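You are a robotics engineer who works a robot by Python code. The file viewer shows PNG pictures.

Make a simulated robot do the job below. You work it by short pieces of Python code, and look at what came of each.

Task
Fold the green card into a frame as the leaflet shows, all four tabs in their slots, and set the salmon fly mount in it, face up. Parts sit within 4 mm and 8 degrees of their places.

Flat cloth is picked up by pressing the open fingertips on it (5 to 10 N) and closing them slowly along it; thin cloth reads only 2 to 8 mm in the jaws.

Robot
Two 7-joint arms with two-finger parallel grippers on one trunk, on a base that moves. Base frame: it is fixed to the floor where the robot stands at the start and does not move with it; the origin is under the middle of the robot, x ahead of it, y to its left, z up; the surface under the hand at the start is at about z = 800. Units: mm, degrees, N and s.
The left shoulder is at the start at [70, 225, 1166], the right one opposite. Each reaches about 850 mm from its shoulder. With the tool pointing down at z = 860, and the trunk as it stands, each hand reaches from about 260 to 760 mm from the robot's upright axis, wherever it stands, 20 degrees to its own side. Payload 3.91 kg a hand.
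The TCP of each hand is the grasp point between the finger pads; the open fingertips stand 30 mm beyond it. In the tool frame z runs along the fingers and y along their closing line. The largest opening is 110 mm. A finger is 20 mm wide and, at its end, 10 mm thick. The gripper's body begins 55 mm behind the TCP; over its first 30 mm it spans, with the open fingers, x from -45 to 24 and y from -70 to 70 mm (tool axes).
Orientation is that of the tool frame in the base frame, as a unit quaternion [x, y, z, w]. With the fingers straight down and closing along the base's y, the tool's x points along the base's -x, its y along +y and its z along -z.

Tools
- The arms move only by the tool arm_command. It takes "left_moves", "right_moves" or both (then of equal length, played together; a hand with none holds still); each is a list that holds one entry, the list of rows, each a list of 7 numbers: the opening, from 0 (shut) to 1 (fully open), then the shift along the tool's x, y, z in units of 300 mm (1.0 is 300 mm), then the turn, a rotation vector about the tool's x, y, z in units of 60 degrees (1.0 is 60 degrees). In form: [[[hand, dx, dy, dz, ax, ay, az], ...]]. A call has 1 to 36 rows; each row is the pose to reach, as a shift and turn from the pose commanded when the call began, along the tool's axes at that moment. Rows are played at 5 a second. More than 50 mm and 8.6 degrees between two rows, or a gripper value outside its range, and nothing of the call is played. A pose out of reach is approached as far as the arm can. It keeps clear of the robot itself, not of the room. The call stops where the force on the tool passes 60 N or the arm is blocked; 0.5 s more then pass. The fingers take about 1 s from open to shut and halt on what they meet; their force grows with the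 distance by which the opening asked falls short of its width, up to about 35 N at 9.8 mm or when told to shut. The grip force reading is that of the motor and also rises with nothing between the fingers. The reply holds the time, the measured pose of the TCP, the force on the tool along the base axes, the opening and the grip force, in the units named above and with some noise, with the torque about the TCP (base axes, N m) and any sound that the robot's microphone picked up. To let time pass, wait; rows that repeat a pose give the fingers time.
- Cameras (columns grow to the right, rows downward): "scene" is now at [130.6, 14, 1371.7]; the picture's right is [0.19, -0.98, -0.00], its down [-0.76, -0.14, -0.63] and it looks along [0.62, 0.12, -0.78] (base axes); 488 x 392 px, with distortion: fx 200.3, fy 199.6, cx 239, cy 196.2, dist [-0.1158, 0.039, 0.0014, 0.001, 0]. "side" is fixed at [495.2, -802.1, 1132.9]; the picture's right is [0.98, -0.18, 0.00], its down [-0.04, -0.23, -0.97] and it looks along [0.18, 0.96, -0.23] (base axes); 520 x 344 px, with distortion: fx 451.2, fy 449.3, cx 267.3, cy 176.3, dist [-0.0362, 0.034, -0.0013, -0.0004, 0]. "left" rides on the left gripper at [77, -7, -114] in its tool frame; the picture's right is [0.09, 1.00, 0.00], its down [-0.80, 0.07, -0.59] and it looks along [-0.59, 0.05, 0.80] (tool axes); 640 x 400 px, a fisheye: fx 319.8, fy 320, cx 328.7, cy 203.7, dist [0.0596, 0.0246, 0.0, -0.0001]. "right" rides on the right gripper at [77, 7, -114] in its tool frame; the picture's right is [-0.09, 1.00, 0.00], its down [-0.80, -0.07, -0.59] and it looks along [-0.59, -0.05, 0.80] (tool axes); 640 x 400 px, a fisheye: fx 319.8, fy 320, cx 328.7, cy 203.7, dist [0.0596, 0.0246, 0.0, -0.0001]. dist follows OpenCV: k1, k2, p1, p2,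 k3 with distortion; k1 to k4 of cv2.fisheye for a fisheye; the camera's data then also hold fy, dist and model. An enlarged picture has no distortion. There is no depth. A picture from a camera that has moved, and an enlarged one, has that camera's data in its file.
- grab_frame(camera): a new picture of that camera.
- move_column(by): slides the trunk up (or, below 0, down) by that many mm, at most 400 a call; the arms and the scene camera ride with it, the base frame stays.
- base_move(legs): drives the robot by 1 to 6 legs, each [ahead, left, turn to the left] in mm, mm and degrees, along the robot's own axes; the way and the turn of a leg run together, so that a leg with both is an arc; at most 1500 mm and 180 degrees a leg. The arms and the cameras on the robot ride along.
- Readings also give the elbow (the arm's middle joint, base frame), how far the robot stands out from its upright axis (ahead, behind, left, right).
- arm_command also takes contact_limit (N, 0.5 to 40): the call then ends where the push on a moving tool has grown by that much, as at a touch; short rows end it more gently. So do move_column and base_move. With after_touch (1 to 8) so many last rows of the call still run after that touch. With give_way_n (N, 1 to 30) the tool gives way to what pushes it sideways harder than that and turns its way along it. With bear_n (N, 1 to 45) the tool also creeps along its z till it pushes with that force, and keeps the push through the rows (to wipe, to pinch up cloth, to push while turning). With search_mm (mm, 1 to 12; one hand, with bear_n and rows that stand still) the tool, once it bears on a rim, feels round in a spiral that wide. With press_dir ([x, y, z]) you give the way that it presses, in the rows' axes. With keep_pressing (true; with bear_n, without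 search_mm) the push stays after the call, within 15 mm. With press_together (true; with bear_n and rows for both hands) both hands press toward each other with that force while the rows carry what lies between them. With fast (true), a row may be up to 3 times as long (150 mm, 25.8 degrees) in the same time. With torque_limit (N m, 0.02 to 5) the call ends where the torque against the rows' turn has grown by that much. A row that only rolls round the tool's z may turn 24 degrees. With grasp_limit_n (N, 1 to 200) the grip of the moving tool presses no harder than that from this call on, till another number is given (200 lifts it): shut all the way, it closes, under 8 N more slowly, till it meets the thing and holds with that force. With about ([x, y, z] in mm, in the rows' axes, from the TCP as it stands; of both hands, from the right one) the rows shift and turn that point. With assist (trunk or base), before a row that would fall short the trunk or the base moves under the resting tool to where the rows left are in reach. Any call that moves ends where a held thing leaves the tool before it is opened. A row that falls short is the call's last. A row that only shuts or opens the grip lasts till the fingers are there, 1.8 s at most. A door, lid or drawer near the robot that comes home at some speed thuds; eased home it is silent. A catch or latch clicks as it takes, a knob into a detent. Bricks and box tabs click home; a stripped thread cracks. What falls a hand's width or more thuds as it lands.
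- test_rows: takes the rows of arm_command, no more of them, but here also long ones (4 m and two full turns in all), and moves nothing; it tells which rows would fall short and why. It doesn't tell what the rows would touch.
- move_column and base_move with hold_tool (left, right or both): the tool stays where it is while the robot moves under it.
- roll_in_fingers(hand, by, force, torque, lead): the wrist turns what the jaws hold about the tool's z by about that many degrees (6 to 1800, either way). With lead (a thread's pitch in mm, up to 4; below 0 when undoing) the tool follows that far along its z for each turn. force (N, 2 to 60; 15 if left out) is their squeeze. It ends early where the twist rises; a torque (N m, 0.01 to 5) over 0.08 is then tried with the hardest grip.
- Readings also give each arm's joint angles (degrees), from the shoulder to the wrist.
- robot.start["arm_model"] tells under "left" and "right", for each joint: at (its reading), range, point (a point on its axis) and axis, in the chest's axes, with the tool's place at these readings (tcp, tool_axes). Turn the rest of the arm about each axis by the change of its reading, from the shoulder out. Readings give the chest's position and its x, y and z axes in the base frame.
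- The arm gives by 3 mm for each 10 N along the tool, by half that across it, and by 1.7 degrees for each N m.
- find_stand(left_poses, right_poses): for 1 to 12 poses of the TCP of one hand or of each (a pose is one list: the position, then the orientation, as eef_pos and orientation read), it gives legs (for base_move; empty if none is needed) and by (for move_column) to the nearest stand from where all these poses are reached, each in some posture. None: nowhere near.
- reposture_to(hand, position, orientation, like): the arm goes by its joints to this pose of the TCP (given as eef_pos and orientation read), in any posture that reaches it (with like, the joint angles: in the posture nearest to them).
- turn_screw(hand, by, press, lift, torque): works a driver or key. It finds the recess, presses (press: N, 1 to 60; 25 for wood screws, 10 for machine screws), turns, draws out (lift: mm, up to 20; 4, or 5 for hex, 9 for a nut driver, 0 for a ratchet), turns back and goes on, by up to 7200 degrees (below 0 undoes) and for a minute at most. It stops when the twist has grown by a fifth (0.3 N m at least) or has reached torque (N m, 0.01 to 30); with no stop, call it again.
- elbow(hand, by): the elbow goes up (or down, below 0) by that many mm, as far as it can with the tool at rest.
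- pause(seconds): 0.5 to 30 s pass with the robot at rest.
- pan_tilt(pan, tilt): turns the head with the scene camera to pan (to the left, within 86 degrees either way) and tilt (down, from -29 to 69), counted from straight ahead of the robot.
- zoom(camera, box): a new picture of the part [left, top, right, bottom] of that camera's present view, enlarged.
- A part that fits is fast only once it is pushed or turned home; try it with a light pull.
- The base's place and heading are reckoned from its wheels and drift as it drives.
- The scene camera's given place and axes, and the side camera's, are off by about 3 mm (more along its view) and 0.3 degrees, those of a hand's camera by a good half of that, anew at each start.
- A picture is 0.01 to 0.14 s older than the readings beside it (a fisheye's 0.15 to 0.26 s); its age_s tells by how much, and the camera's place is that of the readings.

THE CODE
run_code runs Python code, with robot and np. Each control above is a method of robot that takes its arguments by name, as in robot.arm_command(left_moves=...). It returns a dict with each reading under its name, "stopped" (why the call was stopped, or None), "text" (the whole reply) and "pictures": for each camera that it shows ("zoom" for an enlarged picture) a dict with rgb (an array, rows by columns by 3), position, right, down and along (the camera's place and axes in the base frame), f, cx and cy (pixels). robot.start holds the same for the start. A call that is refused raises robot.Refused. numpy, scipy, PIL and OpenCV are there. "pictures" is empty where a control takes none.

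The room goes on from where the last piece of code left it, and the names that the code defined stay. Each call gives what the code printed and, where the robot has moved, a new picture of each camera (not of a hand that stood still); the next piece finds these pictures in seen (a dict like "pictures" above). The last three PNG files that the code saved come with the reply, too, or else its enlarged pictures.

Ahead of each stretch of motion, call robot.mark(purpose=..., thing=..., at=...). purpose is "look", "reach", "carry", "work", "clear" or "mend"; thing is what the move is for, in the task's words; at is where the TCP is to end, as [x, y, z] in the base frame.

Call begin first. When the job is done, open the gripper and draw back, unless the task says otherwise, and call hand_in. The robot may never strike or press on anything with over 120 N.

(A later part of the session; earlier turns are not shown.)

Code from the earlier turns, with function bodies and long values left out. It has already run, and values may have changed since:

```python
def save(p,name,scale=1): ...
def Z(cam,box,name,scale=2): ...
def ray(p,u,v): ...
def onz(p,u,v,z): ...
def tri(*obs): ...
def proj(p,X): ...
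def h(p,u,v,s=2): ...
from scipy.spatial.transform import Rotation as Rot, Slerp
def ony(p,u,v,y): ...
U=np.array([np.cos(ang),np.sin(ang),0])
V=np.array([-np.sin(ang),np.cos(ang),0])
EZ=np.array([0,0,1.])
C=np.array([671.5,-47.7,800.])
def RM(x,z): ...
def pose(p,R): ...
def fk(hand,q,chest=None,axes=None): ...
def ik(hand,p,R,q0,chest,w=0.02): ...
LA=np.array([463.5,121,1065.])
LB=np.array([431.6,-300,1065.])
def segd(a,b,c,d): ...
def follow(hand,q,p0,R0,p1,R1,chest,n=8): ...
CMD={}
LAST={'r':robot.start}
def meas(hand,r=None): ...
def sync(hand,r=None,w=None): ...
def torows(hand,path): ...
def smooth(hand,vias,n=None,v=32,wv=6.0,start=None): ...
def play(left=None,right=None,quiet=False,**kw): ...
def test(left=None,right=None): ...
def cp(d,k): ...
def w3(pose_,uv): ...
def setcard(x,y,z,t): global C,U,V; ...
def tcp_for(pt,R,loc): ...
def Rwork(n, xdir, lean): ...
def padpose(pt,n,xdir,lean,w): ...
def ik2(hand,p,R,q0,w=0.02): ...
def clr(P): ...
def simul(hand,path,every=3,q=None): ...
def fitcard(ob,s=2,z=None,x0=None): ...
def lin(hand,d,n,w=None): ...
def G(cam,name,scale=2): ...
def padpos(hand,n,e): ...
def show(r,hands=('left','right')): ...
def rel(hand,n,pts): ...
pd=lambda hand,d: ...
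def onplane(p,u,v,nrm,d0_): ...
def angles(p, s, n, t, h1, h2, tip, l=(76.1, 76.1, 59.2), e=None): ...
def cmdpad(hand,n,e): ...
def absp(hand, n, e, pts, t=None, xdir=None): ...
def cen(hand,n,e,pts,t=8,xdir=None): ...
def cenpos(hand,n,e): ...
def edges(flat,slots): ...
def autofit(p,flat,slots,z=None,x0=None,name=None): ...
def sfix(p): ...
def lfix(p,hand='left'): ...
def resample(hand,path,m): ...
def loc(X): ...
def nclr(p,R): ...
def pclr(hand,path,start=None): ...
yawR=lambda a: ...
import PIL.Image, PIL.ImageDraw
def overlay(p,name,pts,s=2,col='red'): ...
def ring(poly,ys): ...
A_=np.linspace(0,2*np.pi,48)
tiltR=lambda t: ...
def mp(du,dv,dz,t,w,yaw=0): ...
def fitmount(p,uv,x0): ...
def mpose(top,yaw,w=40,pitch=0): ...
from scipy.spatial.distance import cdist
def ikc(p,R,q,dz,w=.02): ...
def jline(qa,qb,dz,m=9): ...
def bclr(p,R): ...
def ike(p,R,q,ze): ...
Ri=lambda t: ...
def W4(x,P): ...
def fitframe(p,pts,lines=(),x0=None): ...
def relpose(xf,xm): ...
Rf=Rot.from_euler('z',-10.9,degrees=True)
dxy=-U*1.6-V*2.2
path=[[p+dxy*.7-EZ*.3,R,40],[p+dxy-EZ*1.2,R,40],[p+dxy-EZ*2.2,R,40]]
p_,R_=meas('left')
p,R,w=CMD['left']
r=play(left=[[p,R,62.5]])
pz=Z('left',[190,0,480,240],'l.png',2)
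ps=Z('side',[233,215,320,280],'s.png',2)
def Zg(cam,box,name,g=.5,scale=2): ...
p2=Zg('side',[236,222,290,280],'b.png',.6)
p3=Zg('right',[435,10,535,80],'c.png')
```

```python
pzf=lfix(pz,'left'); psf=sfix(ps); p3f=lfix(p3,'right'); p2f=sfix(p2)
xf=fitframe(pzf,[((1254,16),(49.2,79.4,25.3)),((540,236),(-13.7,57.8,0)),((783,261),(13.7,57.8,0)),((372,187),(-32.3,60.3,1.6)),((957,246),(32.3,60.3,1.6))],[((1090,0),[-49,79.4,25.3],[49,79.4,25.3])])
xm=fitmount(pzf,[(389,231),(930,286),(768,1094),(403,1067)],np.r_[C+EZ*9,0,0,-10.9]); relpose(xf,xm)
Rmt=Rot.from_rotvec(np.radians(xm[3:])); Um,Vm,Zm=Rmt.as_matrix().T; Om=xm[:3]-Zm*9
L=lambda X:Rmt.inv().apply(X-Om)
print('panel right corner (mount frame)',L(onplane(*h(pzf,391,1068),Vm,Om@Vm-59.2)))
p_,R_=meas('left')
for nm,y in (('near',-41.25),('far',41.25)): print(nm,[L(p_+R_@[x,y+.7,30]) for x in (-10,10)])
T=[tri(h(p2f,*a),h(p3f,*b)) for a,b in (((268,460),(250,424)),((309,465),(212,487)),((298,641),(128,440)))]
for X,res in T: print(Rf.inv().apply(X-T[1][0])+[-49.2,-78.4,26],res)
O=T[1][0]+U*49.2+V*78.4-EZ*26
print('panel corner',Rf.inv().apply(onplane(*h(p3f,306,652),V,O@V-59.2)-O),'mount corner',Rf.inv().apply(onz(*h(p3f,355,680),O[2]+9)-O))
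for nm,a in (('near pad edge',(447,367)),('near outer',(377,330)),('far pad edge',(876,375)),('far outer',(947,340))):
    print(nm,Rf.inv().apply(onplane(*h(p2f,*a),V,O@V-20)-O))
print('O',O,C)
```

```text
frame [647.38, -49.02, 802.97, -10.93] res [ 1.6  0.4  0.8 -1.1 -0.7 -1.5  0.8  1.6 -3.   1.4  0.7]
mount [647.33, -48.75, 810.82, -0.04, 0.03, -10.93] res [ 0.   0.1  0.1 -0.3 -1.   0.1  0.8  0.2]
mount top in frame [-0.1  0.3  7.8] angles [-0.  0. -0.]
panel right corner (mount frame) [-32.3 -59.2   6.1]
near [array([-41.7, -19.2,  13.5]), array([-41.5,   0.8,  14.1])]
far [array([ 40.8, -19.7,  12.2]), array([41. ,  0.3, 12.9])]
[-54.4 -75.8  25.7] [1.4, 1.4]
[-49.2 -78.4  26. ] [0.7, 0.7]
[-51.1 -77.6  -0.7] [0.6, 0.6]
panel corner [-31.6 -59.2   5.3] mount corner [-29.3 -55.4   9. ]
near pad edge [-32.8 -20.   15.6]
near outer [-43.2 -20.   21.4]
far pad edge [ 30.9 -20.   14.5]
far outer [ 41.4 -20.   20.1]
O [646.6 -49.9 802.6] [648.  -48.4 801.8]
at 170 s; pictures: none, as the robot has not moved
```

```python
setcard(646.8,-49.5,802.3,-10.9)
p,R,w=CMD['left']; piv=p+R@[0,-42,30]
def rolled(a,du,dz,p=p,R=R,piv=piv):
    Q=Rot.from_rotvec(-V*np.radians(a)).as_matrix(); return [piv+Q@(p-piv)+U*du+EZ*dz,Q@R,62.5]
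path=[rolled(1,0,-.2),rolled(2.2,0,-.6),rolled(3.4,0,-1.1),rolled(4,.1,-1.7),rolled(4,.3,-2.2)]
print([(q[0]+q[1]@[0,42,30]-C)@np.c_[U,V,EZ] for q in path])
robot.mark(purpose='mend',thing='near tab of the green card',at=[float(v) for v in path[-1][0]])
r=play(left=path,contact_limit=5)
print(r['left_ft_torque'])
pz=Z('left',[190,0,480,240],'l.png',2); ps=Zg('side',[233,215,320,280],'s.png',.7); p3=Zg('right',[435,10,535,80],'c.png',.5,1)
```

```text
[array([42.8, -9.6, 13.5]), array([42.8, -9.6, 14.9]), array([42.7, -9.6, 16.1]), array([42.8, -9.6, 16.4]), array([43. , -9.6, 15.9])]
left [643.1 -60.  848.5] F(uvz) [ 0.1 -0.9  4.7] mean None open 62.1 0.1
right [ 610.5 -239.1 1015. ] F(uvz) [-0.3 -0.1 -0.3] mean None open 39.3 0.0
t 171.1 stopped  []
[0.02, 0.13, 0.0]
at 171 s; pictures: scene, left, side, l.png, s.png, c.png
```

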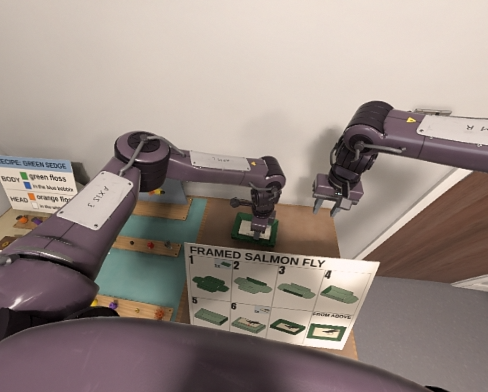

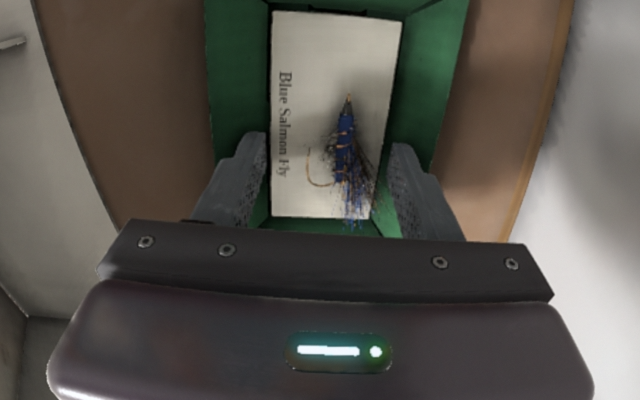

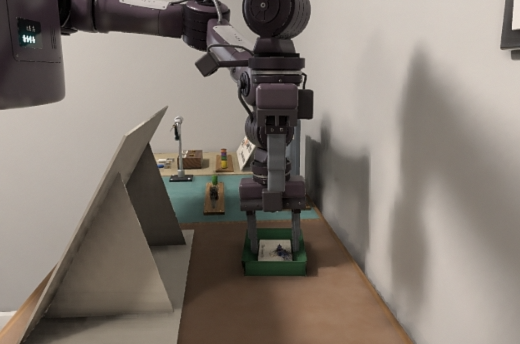

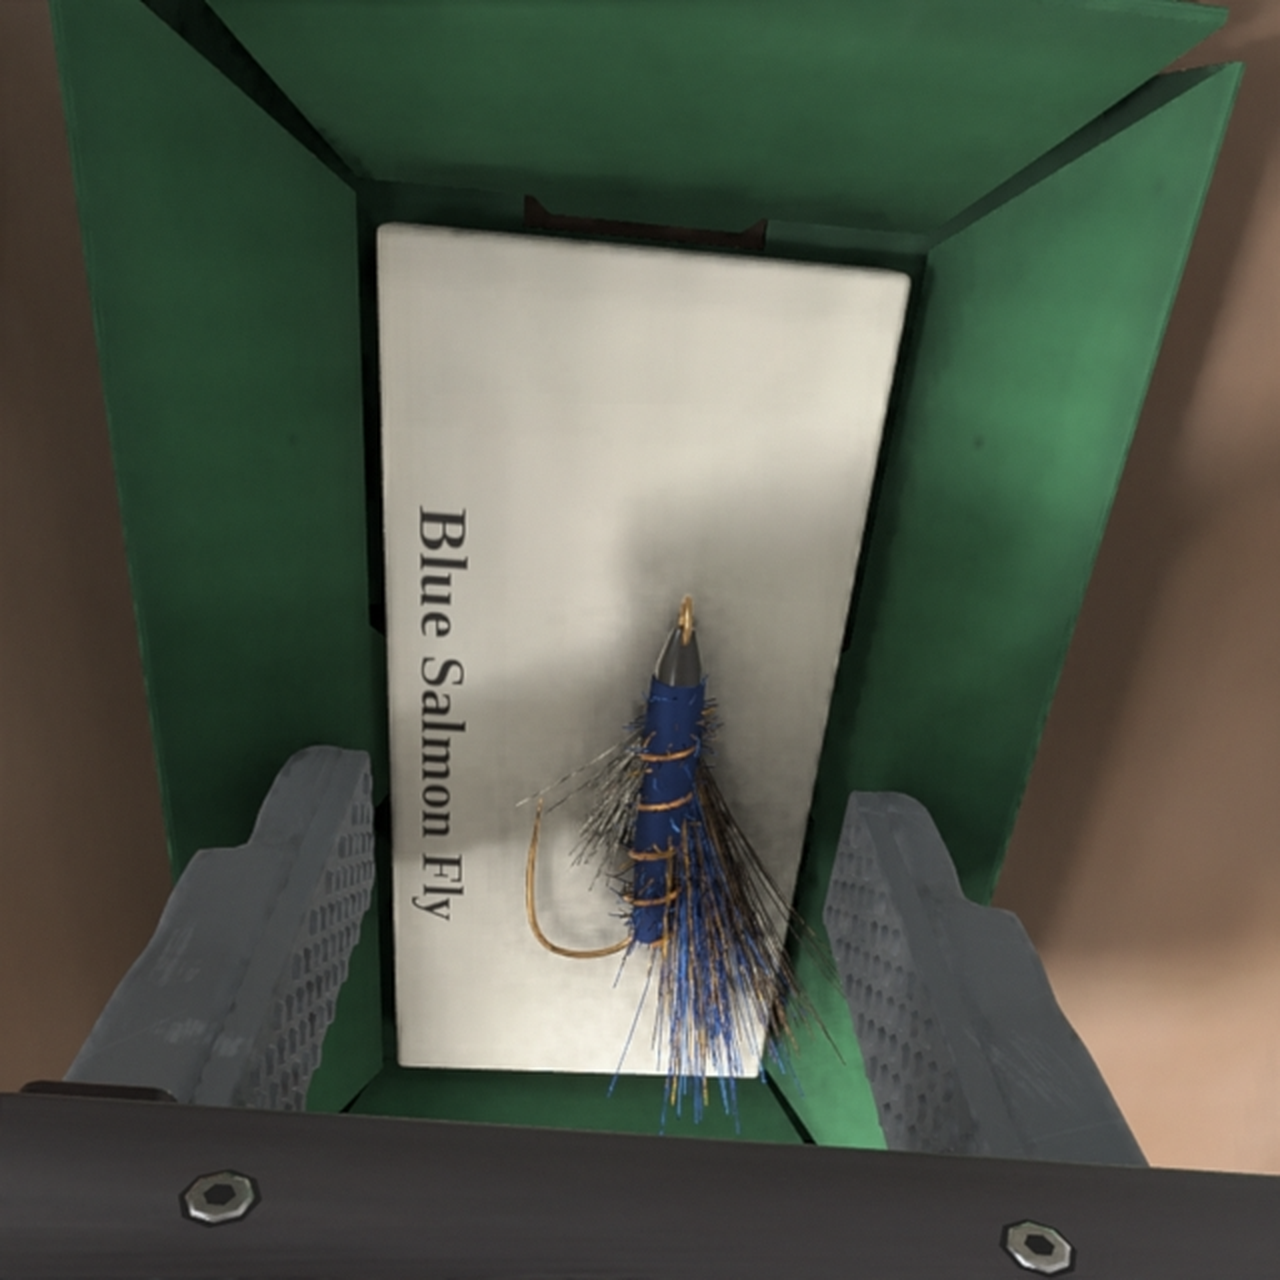

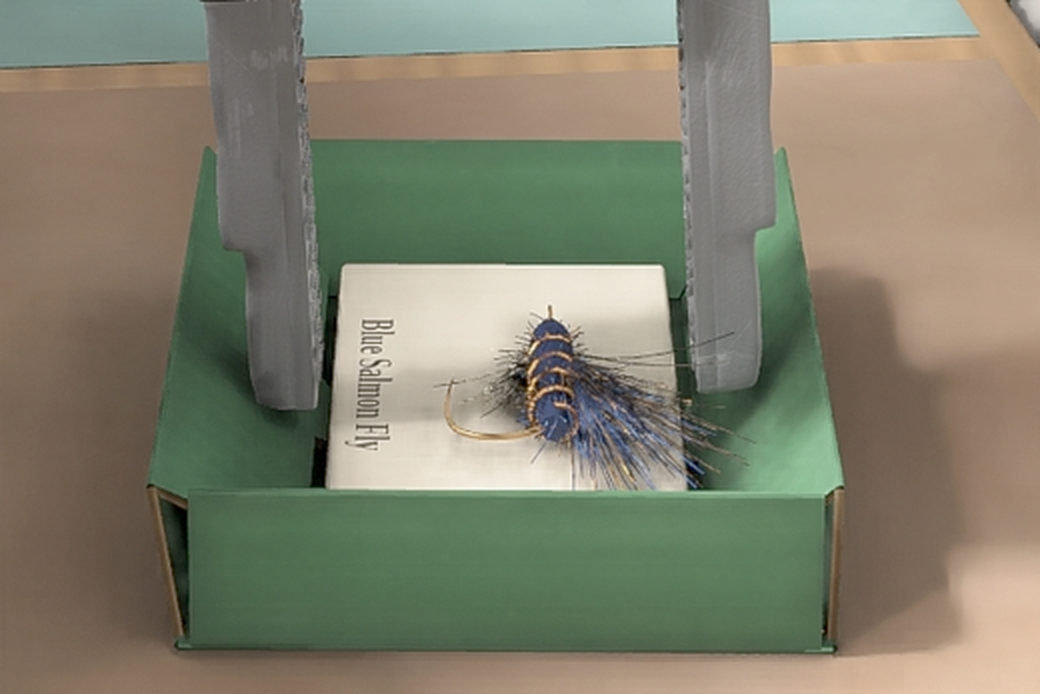

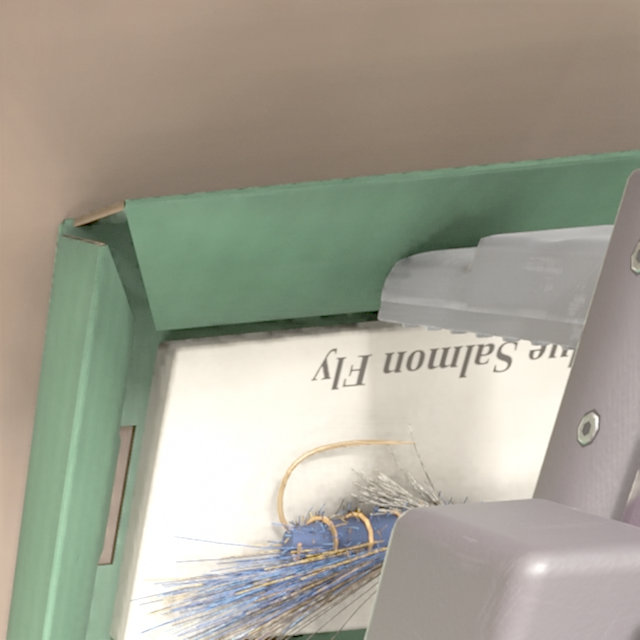

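```python
sync('right',w=40); pR,RR,_=CMD['right']
RP=Rwork(-V,-U,-43); sl=Slerp([0,1],Rot.from_matrix([RR,RP]))
def push(u,v,z,t=1,w=0):
    R=sl(t).as_matrix(); return (tcp_for(C+U*u+V*v+EZ*z,R,[-10,0,30]),R,w)
pathR=smooth('right',[push(-45,-135,110,.7,5),push(-66,-85,55,1),push(-66,-54,24),push(-61,-49,19)],v=26,wv=5.5)
print(len(pathR)); simul('right',pathR,2); test(right=pathR)
HB_=np.array([[x,y,z] for x in (-22,24) for y in np.linspace(-70,70,15) for z in np.linspace(-100,-55,6)]+[[-45,y,z] for y in (-17,0,17) for z in (-60,-80,-100)]+[[36*np.cos(a),36*np.sin(a),z] for a in A_[::3] for z in (-110,-130,-160,-190,-220)]+[[x,y,z] for x in (70,104) for y in (-20,20) for z in (-104,-145)])
pl_,Rl_=meas('left'); XL=pl_+np.vstack([HB_,[[x,y,z] for x in (-10,10) for y in (-46,-31,31,46) for z in np.linspace(-55,30,10)]])@Rl_.T
LF2=np.array([a+(b-a)*t for t in np.linspace(0,1,40) for a,b in ((LA,LB),(np.array([385,-290,985]),np.array([465,-290,805])))])
FG=np.array([[x,y,z] for x in (-10,10) for y in (-13,13) for z in np.linspace(-55,30,10)])
for p,R,w in pathR:
    X=p+np.vstack([HB_,FG])@R.T; print((round(cdist(X,XL).min()),round(cdist(X,LF2).min()),round(X[:,2].min()-800)),end=' ')
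```

```text
12
right 1 [ 601. -233. 1005.] err 0.0 [ 111.   39. -116.  103.  -70.   15.  156.] j5 [ 580. -245. 1267.] clr 179 cam 105
right 3 [ 581. -214.  977.] err 0.0 [ 106.   48. -115.  109.  -59.   13.  155.] j5 [ 553. -280. 1230.] clr 144 cam 66
right 5 [ 566. -189.  942.] err 0.0 [  97.   54. -115.  112.  -45.   12.  151.] j5 [ 530. -305. 1177.] clr 118 cam 39
right 7 [ 554. -157.  900.] err 0.0 [  88.   54. -117.  110.  -31.   11.  147.] j5 [ 513. -310. 1111.] clr 91 cam 68
right 9 [ 555. -118.  858.] err 0.0 [  79.   48. -117.  105.  -22.    9.  145.] j5 [ 512. -288. 1056.] clr 60 cam 115
right 11 [ 564. -104.  843.] err 0.0 [  77.   44. -116.  101.  -21.    9.  145.] j5 [ 521. -275. 1041.] clr 59 cam 131
every row is in reach
(70, 83, 182) (73, 71, 174) (72, 52, 160) (71, 34, 144) (68, 27, 127) (68, 13, 110) (62, 14, 90) (57, 39, 68) (48, 61, 47) (33, 70, 27) (24, 80, 16) (21, 86, 12)
at 171 s; pictures: scene, side
```

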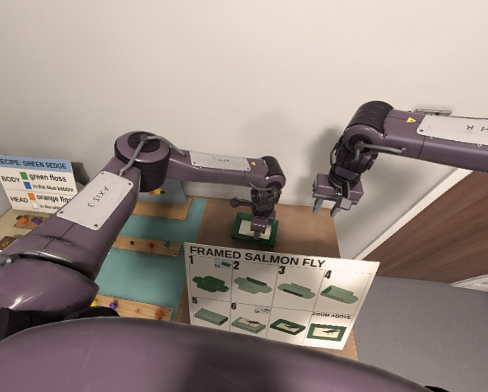

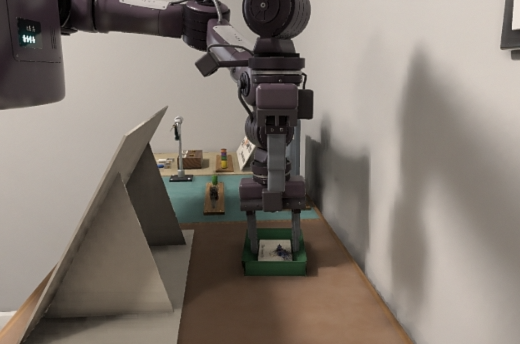

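```python
qR=np.array(LAST['r']['right_joint angles'])
FGd=np.array([[x,y,z] for x in (-10,10) for y in np.linspace(-10.5,10.5,8) for z in np.arange(-10,30.1,1)])
def ppose(tilt,roll,yaw,v,u=-55.8,z=19):
    R=Rot.from_euler('z',yaw,degrees=True).as_matrix()@Rot.from_rotvec(V*np.radians(roll)).as_matrix()@Rwork(-V,-U,-tilt)
    p=tcp_for(C+V*v+EZ*z,R,[0,0,30]); X=(p+FGd@R.T-C)@np.c_[U,V,EZ]; X=X[X[:,2]<26]; i=np.argmax(X[:,0])
    return p+U*(u-X[i,0]),R,X[i,1]
res=[]
for tilt in (35,39,43):
  for roll in (0,5,10):
    for yaw in (0,6,12):
      for v in (-50,-56,-62):
        p,R,vc=ppose(tilt,roll,yaw,v); q,er,P=ik2('right',p-U*6,R,qR)
        hh=min(cdist(p+U*d+np.vstack([HB_,FG])@R.T,XL).min() for d in (0,4))
        res.append((min(clr(P)-55,hh),tilt,roll,yaw,v,round(vc),round(clr(P)),round(hh),round(er,1)))
for x in sorted(res,reverse=True):
    if x[5]>=-70 and x[0]>17: print(np.round(x,0))
```

```text
[ 17.  43.   0.  12. -50. -68.  78.  17.   0.]
at 171 s; pictures: none, as the robot has not moved
```

```python
for x in sorted(res,reverse=True)[:12]: print(np.round(x,0))
pP,RP,vc=ppose(45,0,12,-51); print(pP,vc); sl=Slerp([0,1],Rot.from_matrix([RR,RP]))
vias=[(pP+U*50-V*70+EZ*85,sl(.7).as_matrix(),5),(pP+U*5-V*32+EZ*38,RP,0),(pP-U*8-V*6+EZ*8,RP,0),(pP-U*5,RP,0)]
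pathR=smooth('right',vias,v=24,wv=5.5)
print(len(pathR)); simul('right',pathR,2); test(right=pathR)
for p,R,w in pathR:
    X=p+np.vstack([HB_,FG])@R.T; F=(p+FGd@R.T-C)@np.c_[U,V,EZ]
    d=np.linalg.norm(np.maximum(0,np.c_[-55.8-F[:,0],-80-F[:,1],F[:,2]-27]),axis=1).min()
    print((round(cdist(X,XL).min()),round(cdist(X,LF2).min()),round(X[:,2].min()-800),round(d)),end=' ')
```

```text
[ 21.  43.   0.  12. -62. -80.  79.  21.   0.]
[ 20.  39.   0.  12. -62. -78.  83.  20.   0.]
[ 20.  43.   0.  12. -56. -74.  78.  20.   0.]
[ 18.  39.   0.   6. -62. -80.  73.  20.   0.]
[ 17.  39.   0.   6. -56. -74.  73.  17.   0.]
[ 17.  43.   0.  12. -50. -68.  78.  17.   0.]
[ 16.  35.   0.   0. -62. -73.  71.  16.   0.]
[ 16.  35.   0.   6. -62. -78.  80.  16.   0.]
[ 16.  39.   0.  12. -56. -72.  82.  16.   0.]
[ 15.  43.   0.   6. -62. -81.  70.  21.   0.]
[ 14.  35.   0.  12. -62. -77.  88.  14.   0.]
[ 14.  43.   0.   6. -56. -75.  69.  19.   0.]
[ 568.8 -107.5  842.5] -70.0163545369693
13
right 1 [ 610. -234. 1003.] err 0.0 [ 111.   37. -116.  100.  -70.   16.  153.] j5 [ 592. -242. 1265.] clr 188 cam 113
right 3 [ 609. -217.  972.] err 0.0 [ 105.   42. -116.  100.  -60.   17.  148.] j5 [ 588. -274. 1227.] clr 176 cam 95
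right 5 [ 606. -195.  940.] err 0.0 [  97.   45. -115.   99.  -49.   20.  143.] j5 [ 584. -298. 1179.] clr 169 cam 88
right 7 [ 592. -168.  908.] err 0.0 [  89.   47. -115.   98.  -39.   23.  138.] j5 [ 570. -309. 1126.] clr 137 cam 91
right 9 [ 565. -134.  875.] err 0.0 [  81.   47. -115.   98.  -30.   24.  135.] j5 [ 548. -303. 1073.] clr 95 cam 111
right 11 [ 561. -109.  846.] err 0.0 [  77.   42. -115.   96.  -27.   21.  135.] j5 [ 546. -280. 1044.] clr 77 cam 135
right 12 [ 564. -107.  843.] err 0.0 [  77.   41. -115.   95.  -26.   21.  135.] j5 [ 548. -278. 1040.] clr 77 cam 139
every row is in reach
(70, 85, 182, 183) (70, 79, 172, 173) (71, 71, 156, 156) (68, 67, 139, 137) (64, 67, 123, 119) (62, 66, 107, 100) (53, 64, 91, 81) (42, 59, 76, 60) (44, 62, 61, 39) (36, 73, 44, 17) (30, 74, 27, 9) (24, 78, 16, 7) (22, 81, 12, 5)
at 171 s; pictures: scene, side
```

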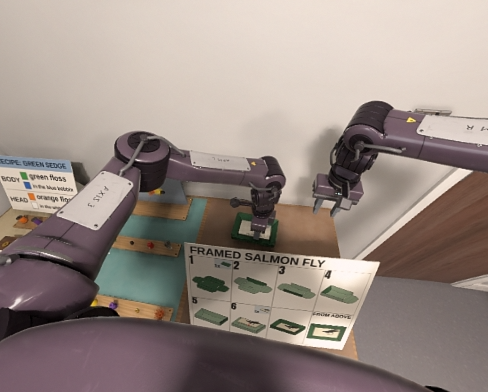

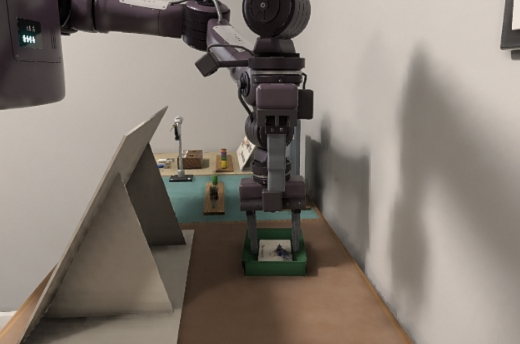

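```python
pP,RP,vc=ppose(45,0,12,-50,z=24); print(pP,vc); sl=Slerp([0,1],Rot.from_matrix([RR,RP]))
vias=[(pP+U*50-V*70+EZ*82,sl(.7).as_matrix(),5),(pP+U*5-V*32+EZ*36,RP,0),(pP-U*8-V*6+EZ*8,RP,0),(pP-U*4,RP,0)]
pathR=smooth('right',vias,v=24,wv=5.5)
robot.mark(purpose='mend',thing='near wall of the green card',at=[float(v) for v in pP+U*3.5])
r=play(right=pathR); print(r['right_joint angles'],r['right_elbow'],meas('right')[0]-pathR[-1][0])
pz=Z('left',[170,0,480,240],'l.png',2); pr=Zg('right',[230,60,450,220],'r.png',.7); ps=Z('side',[100,60,360,300],'s.png')
```

```text
[ 570.  -106.8  847.5] -64.1747709266077
left [643.3 -59.8 848.3] F(uvz) [-1.5 -0.2  4. ] mean None open 62.1 0.1
right [ 566.5 -102.7  848.6] F(uvz) [ 0.1 -0.5  0.2] mean None open 0.3 27.4
t 174.8 stopped  []
[76.9, 41.1, -113.9, 94.9, -27.2, 20.4, 135.2] [383.7, -450.1, 1199.4] [0.5 3.3 1.1]
at 175 s; pictures: scene, right, side, l.png, r.png, s.png
```

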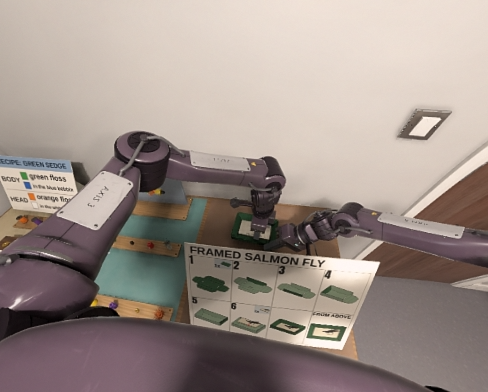

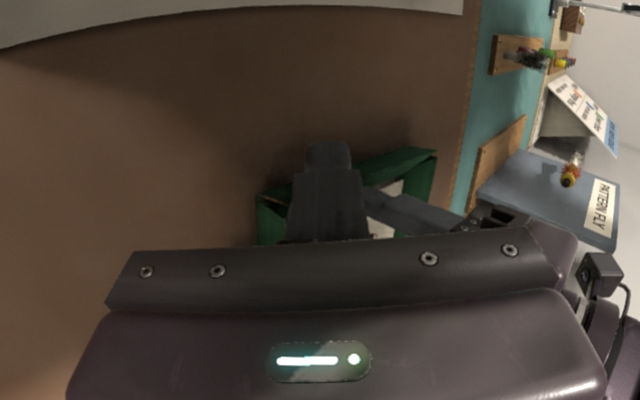

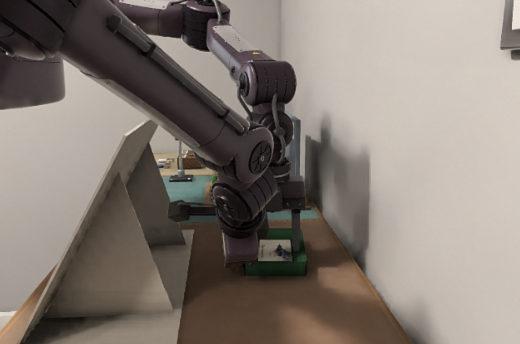

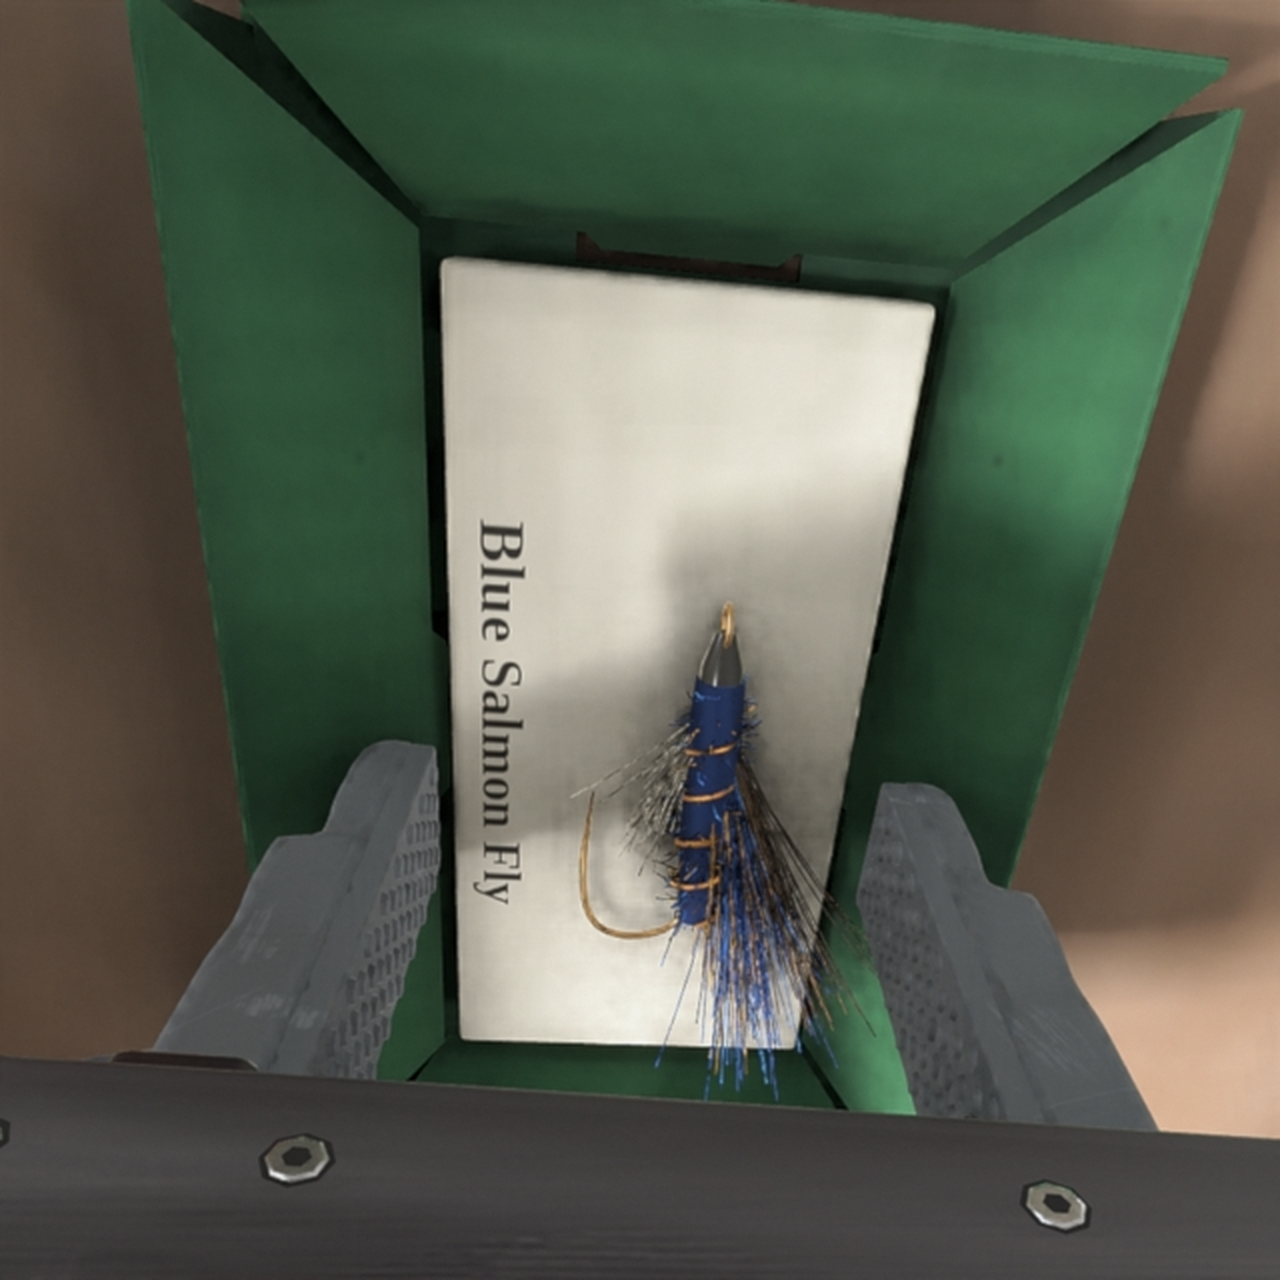

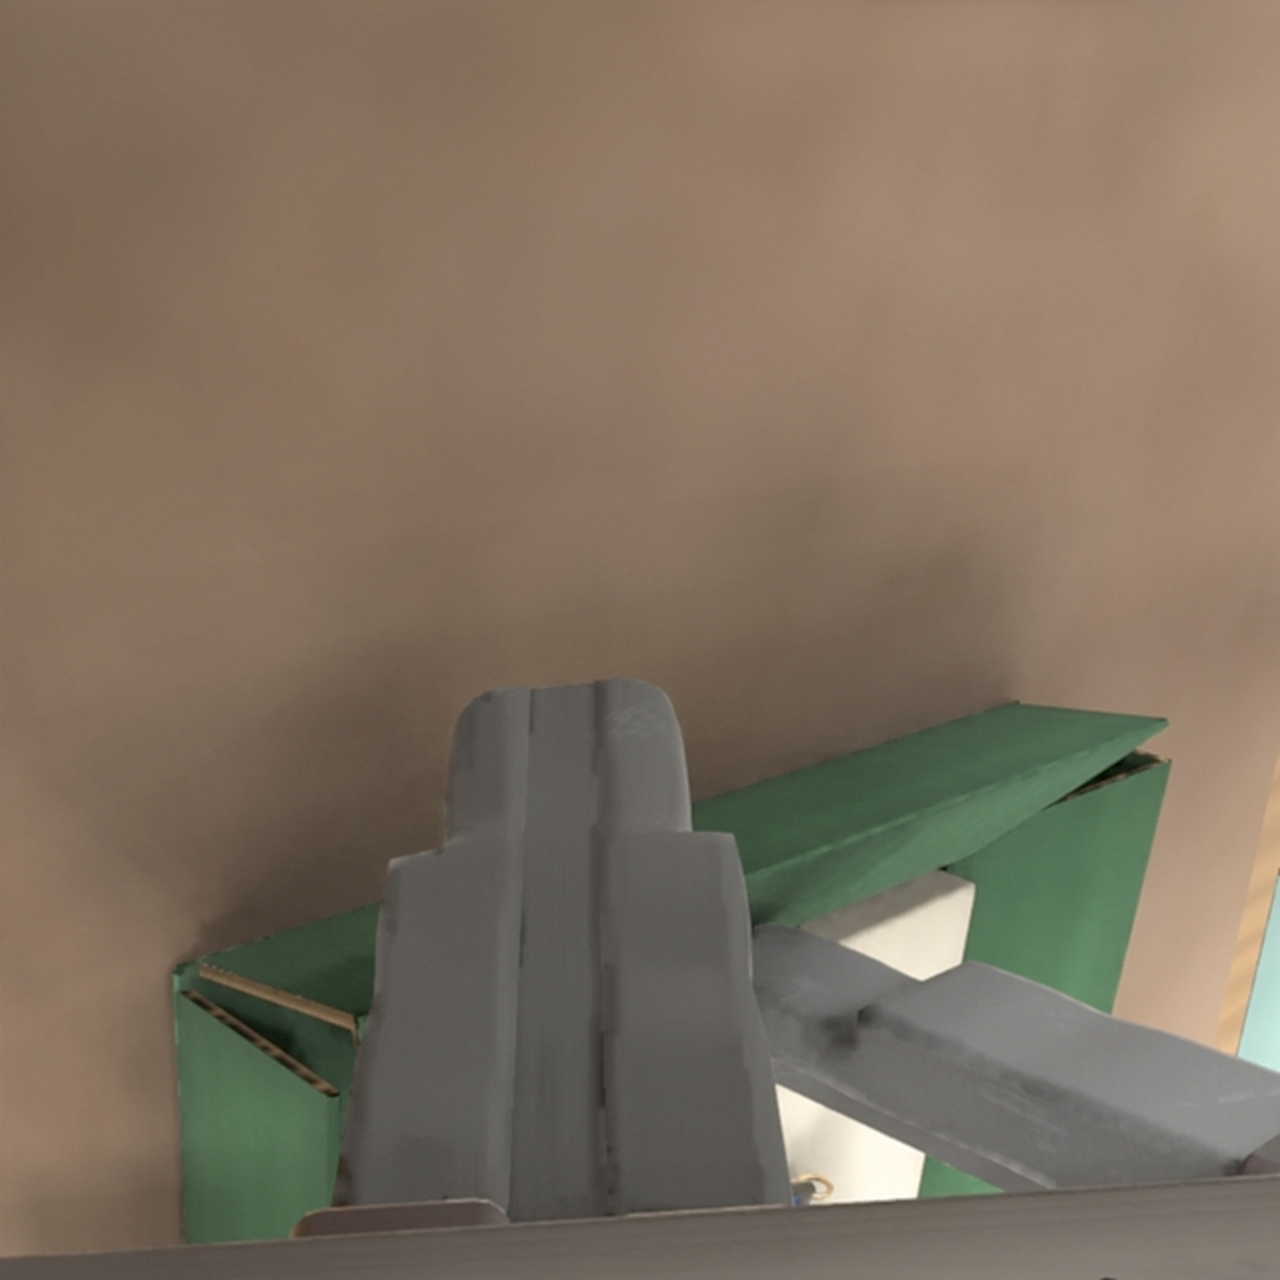

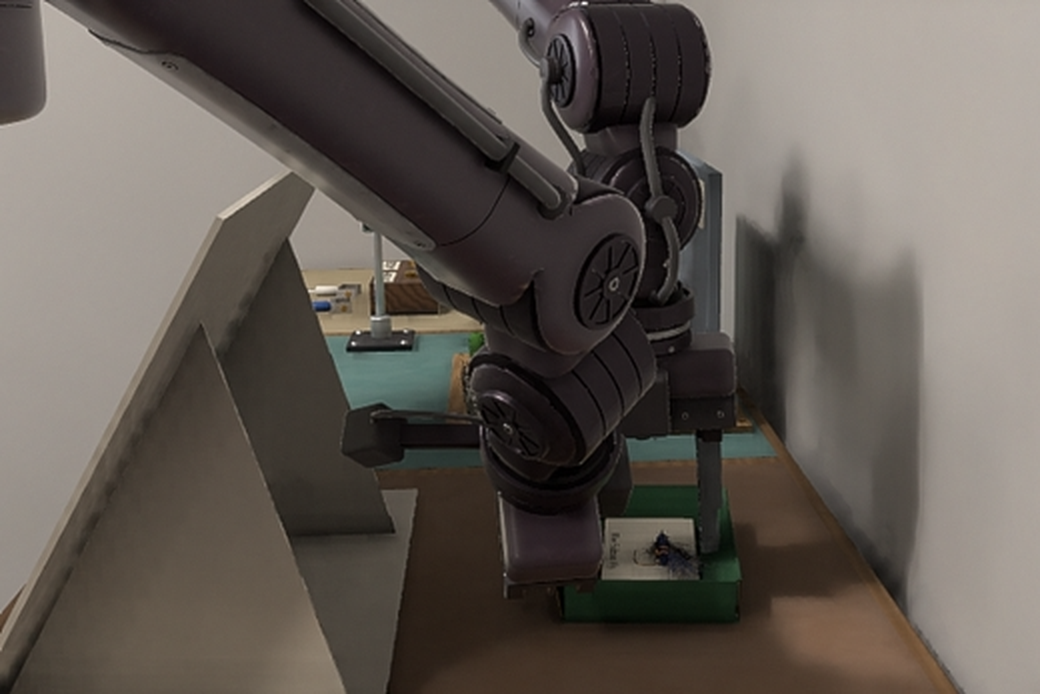

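```python
prf=lfix(pr,'right')
xf=fitframe(prf,[((174,969),(-51.6,-78.6,-1)),((1016,703),(-51.6,78.6,-1)),((335,1094),(-49.2,-78.4,25.5)),((1170,760),(-49.2,78.4,25.5))])
Rq=Rot.from_euler('z',xf[3],degrees=True); Uq,Vq,_=Rq.as_matrix().T; Lq=lambda X:Rq.inv().apply(X-xf[:3])
print('ridge',Lq(onplane(*h(prf,357,1018),Vq,xf[:3]@Vq-76.1)),Lq(onplane(*h(prf,1168,719),Vq,xf[:3]@Vq+76.1)))
p_,R_=meas('right'); X=Lq(p_+FGd@R_.T); X=X[X[:,2]<25.5]; c=X[np.argmax(X[:,0])]; print('contact',c,'lowest',X[:,2].min())
```

```text
frame [648.83, -48.54, 800.83, -11.12] res [-1.2 -0.3  1.3 -1.2  1.3  0.3 -1.6  1. ]
ridge [-56.3 -76.1  25.3] [-56.2  76.1  25.1]
contact [-62.2 -59.   24.8] lowest 19.101518401432827
at 175 s; pictures: none, as the robot has not moved
```

```python
p,R,w=CMD['right']
path=[[p+U*d-EZ*min(1.5,d*.4),R,0] for d in (2.5,5,6.5,7.7,8.7,9.3)]
robot.mark(purpose='mend',thing='near wall of the green card',at=[float(v) for v in path[-1][0]])
r=play(right=path,contact_limit=4); print(meas('right')[0]-p_)
pz=Z('left',[170,0,480,240],'l.png',2); pr=Zg('right',[230,60,450,220],'r.png',.7); ps=Zg('side',[233,215,320,280],'s.png',.7)
```

```text
left [645.5 -59.7 847.8] F(uvz) [1.7 0.6 2.6] mean None open 61.8 0.0
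right [ 575.  -105.6  846.5] F(uvz) [-1.3 -0.1 -0.9] mean None open 0.3 26.8
t 176.2 stopped  []
[ 8.5 -2.9 -2.1]
at 176 s; pictures: scene, right, side, l.png, r.png, s.png
```

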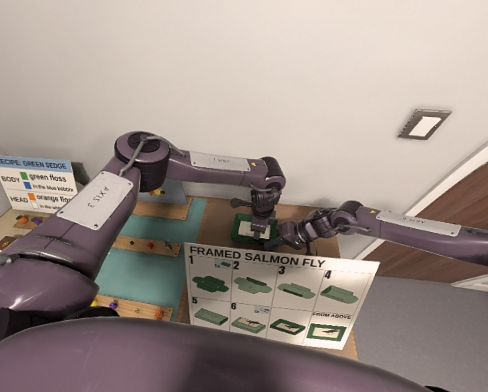

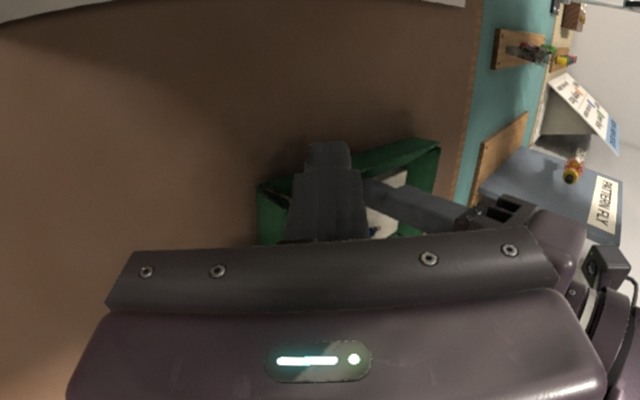

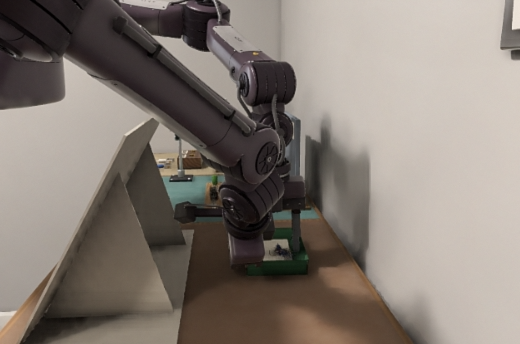

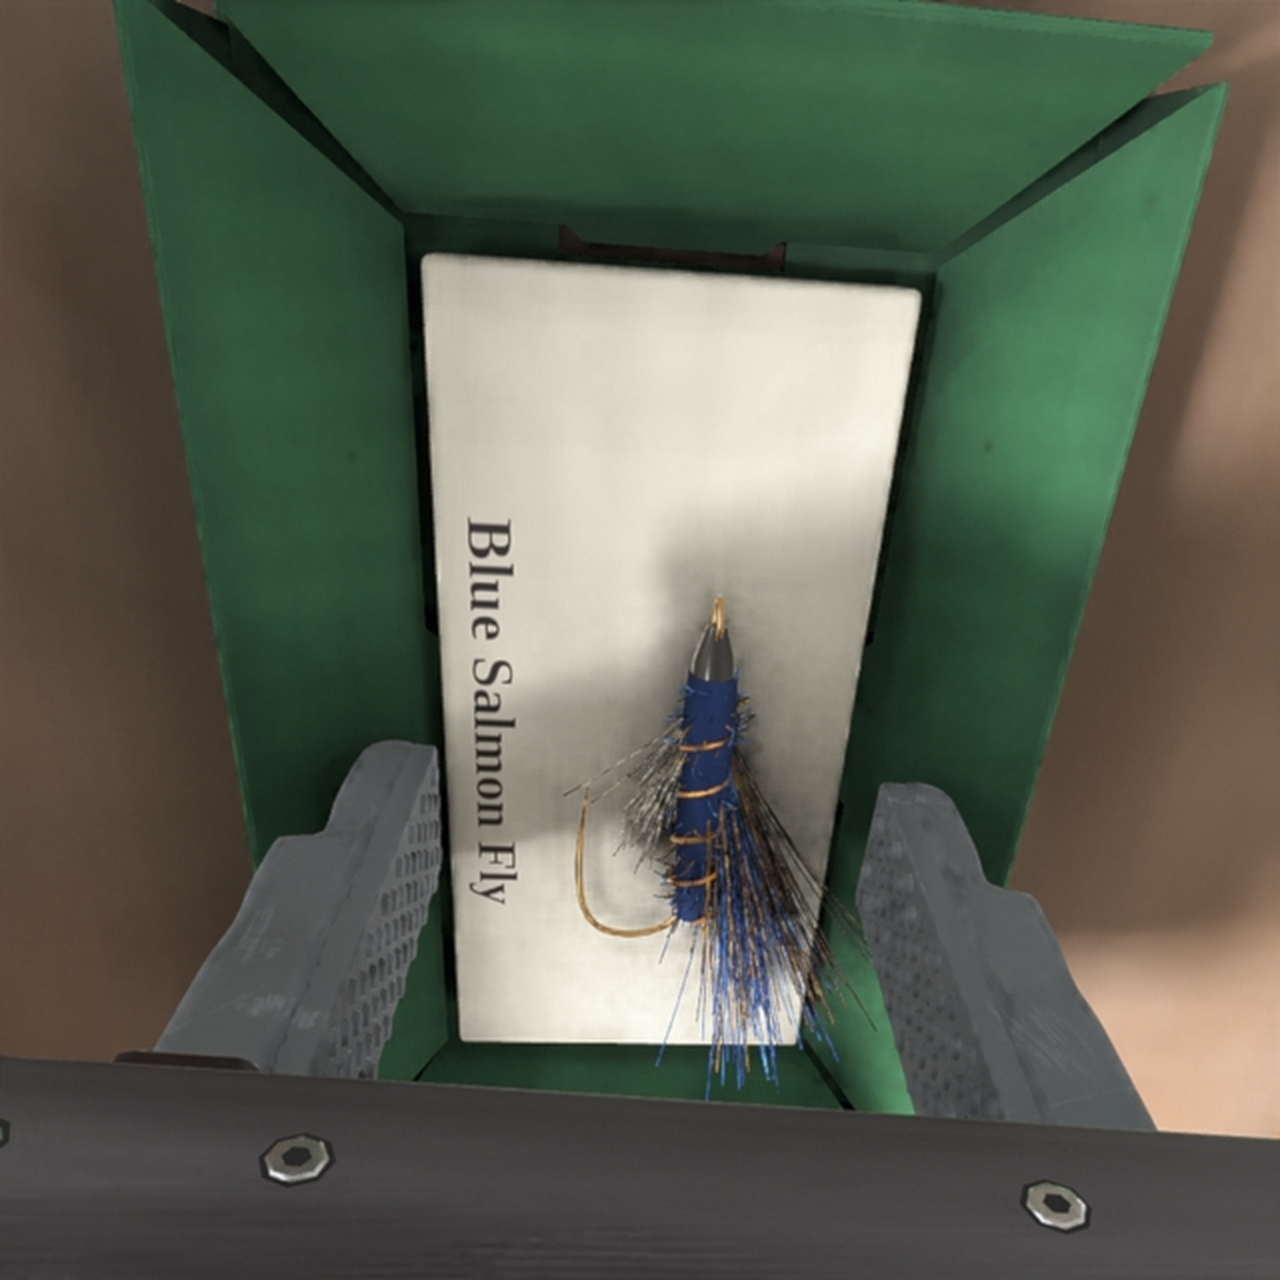

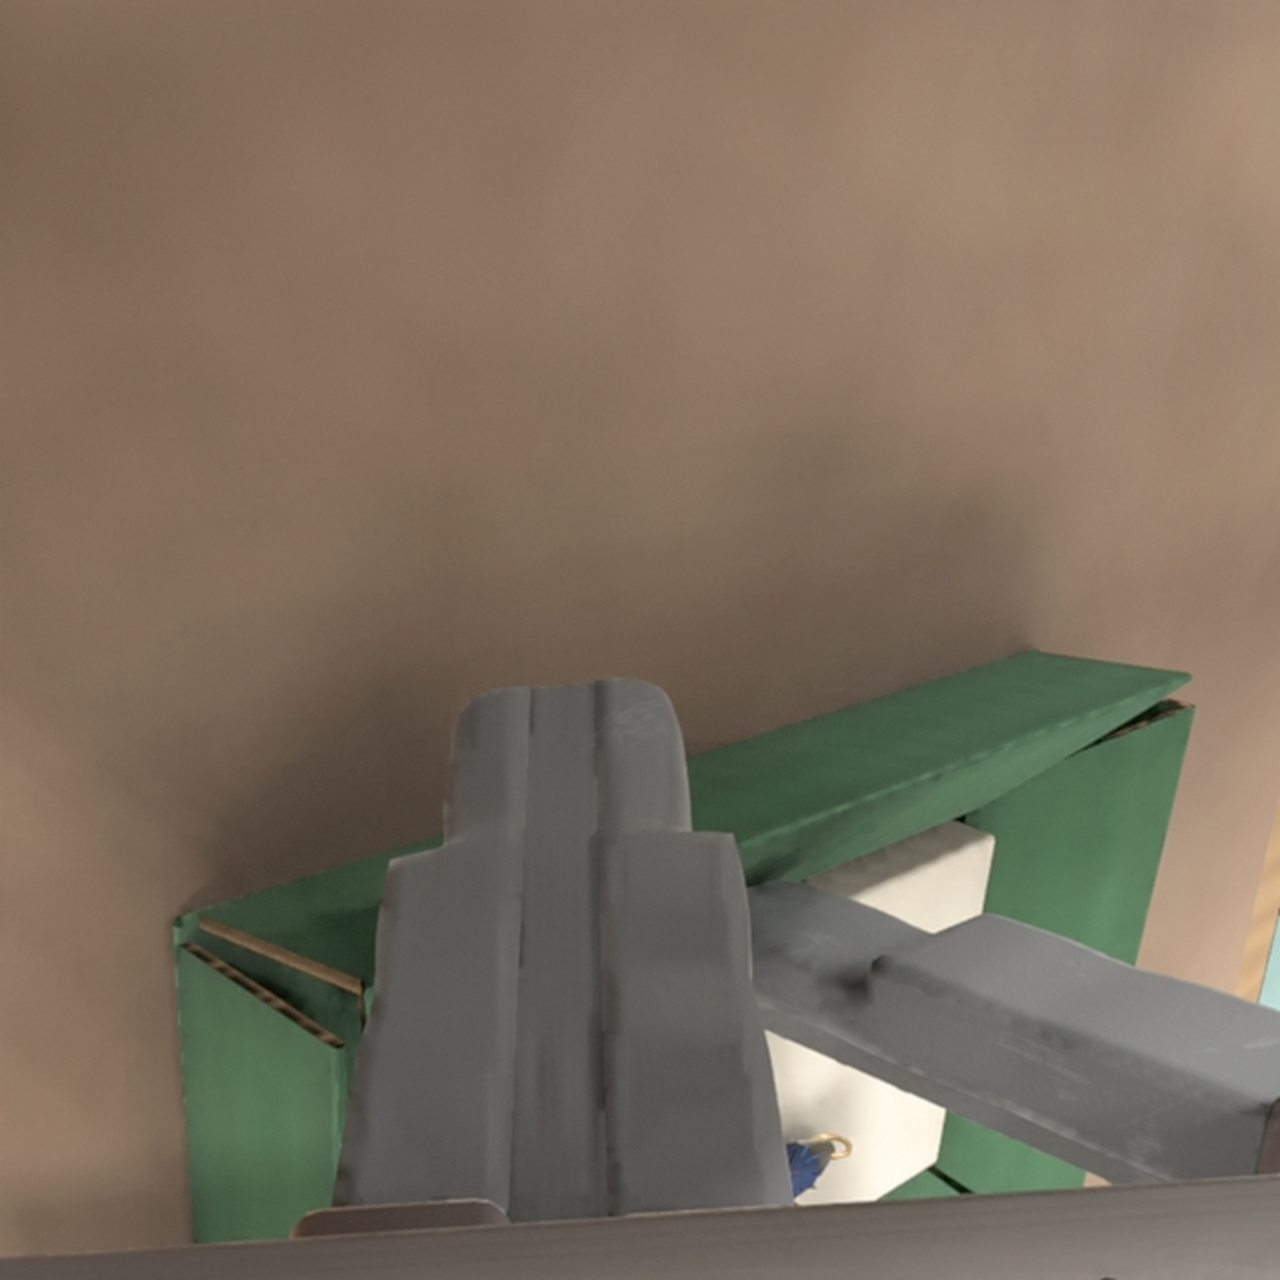

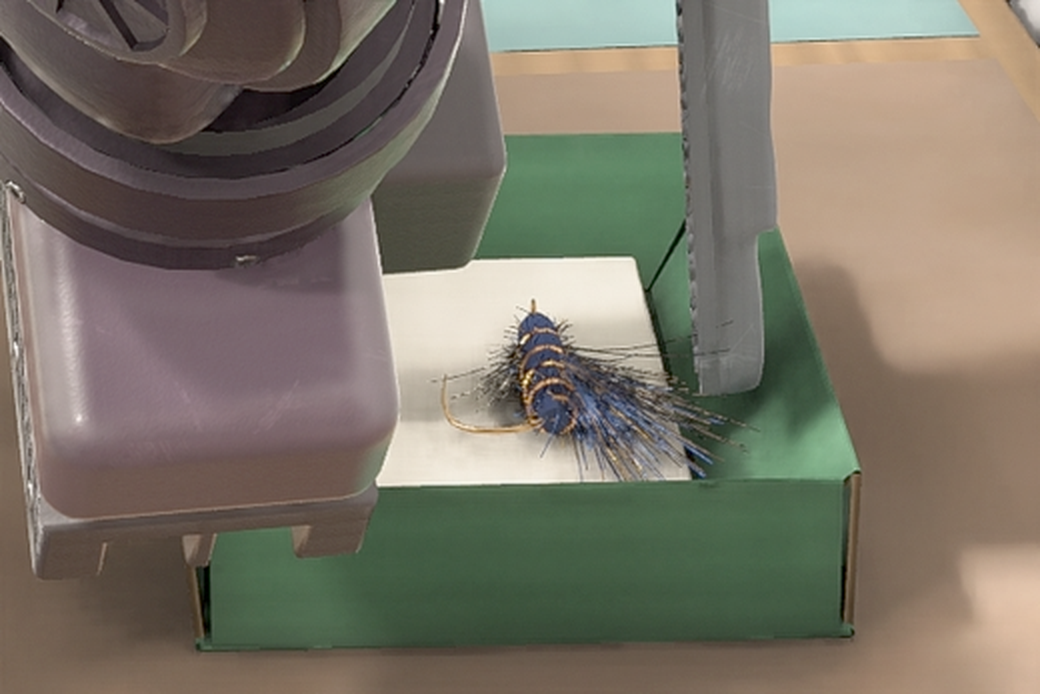

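```python
pz=Z('left',[170,0,480,240],'l.png',2); pr=Zg('right',[230,60,450,220],'r.png',.7); ps=Zg('side',[233,215,320,280],'s.png',.7)
r=robot.grab_frame(camera='left'); print(r['text'][:900])
```

```text
taken
at 176 s; pictures: l.png, r.png, s.png
```

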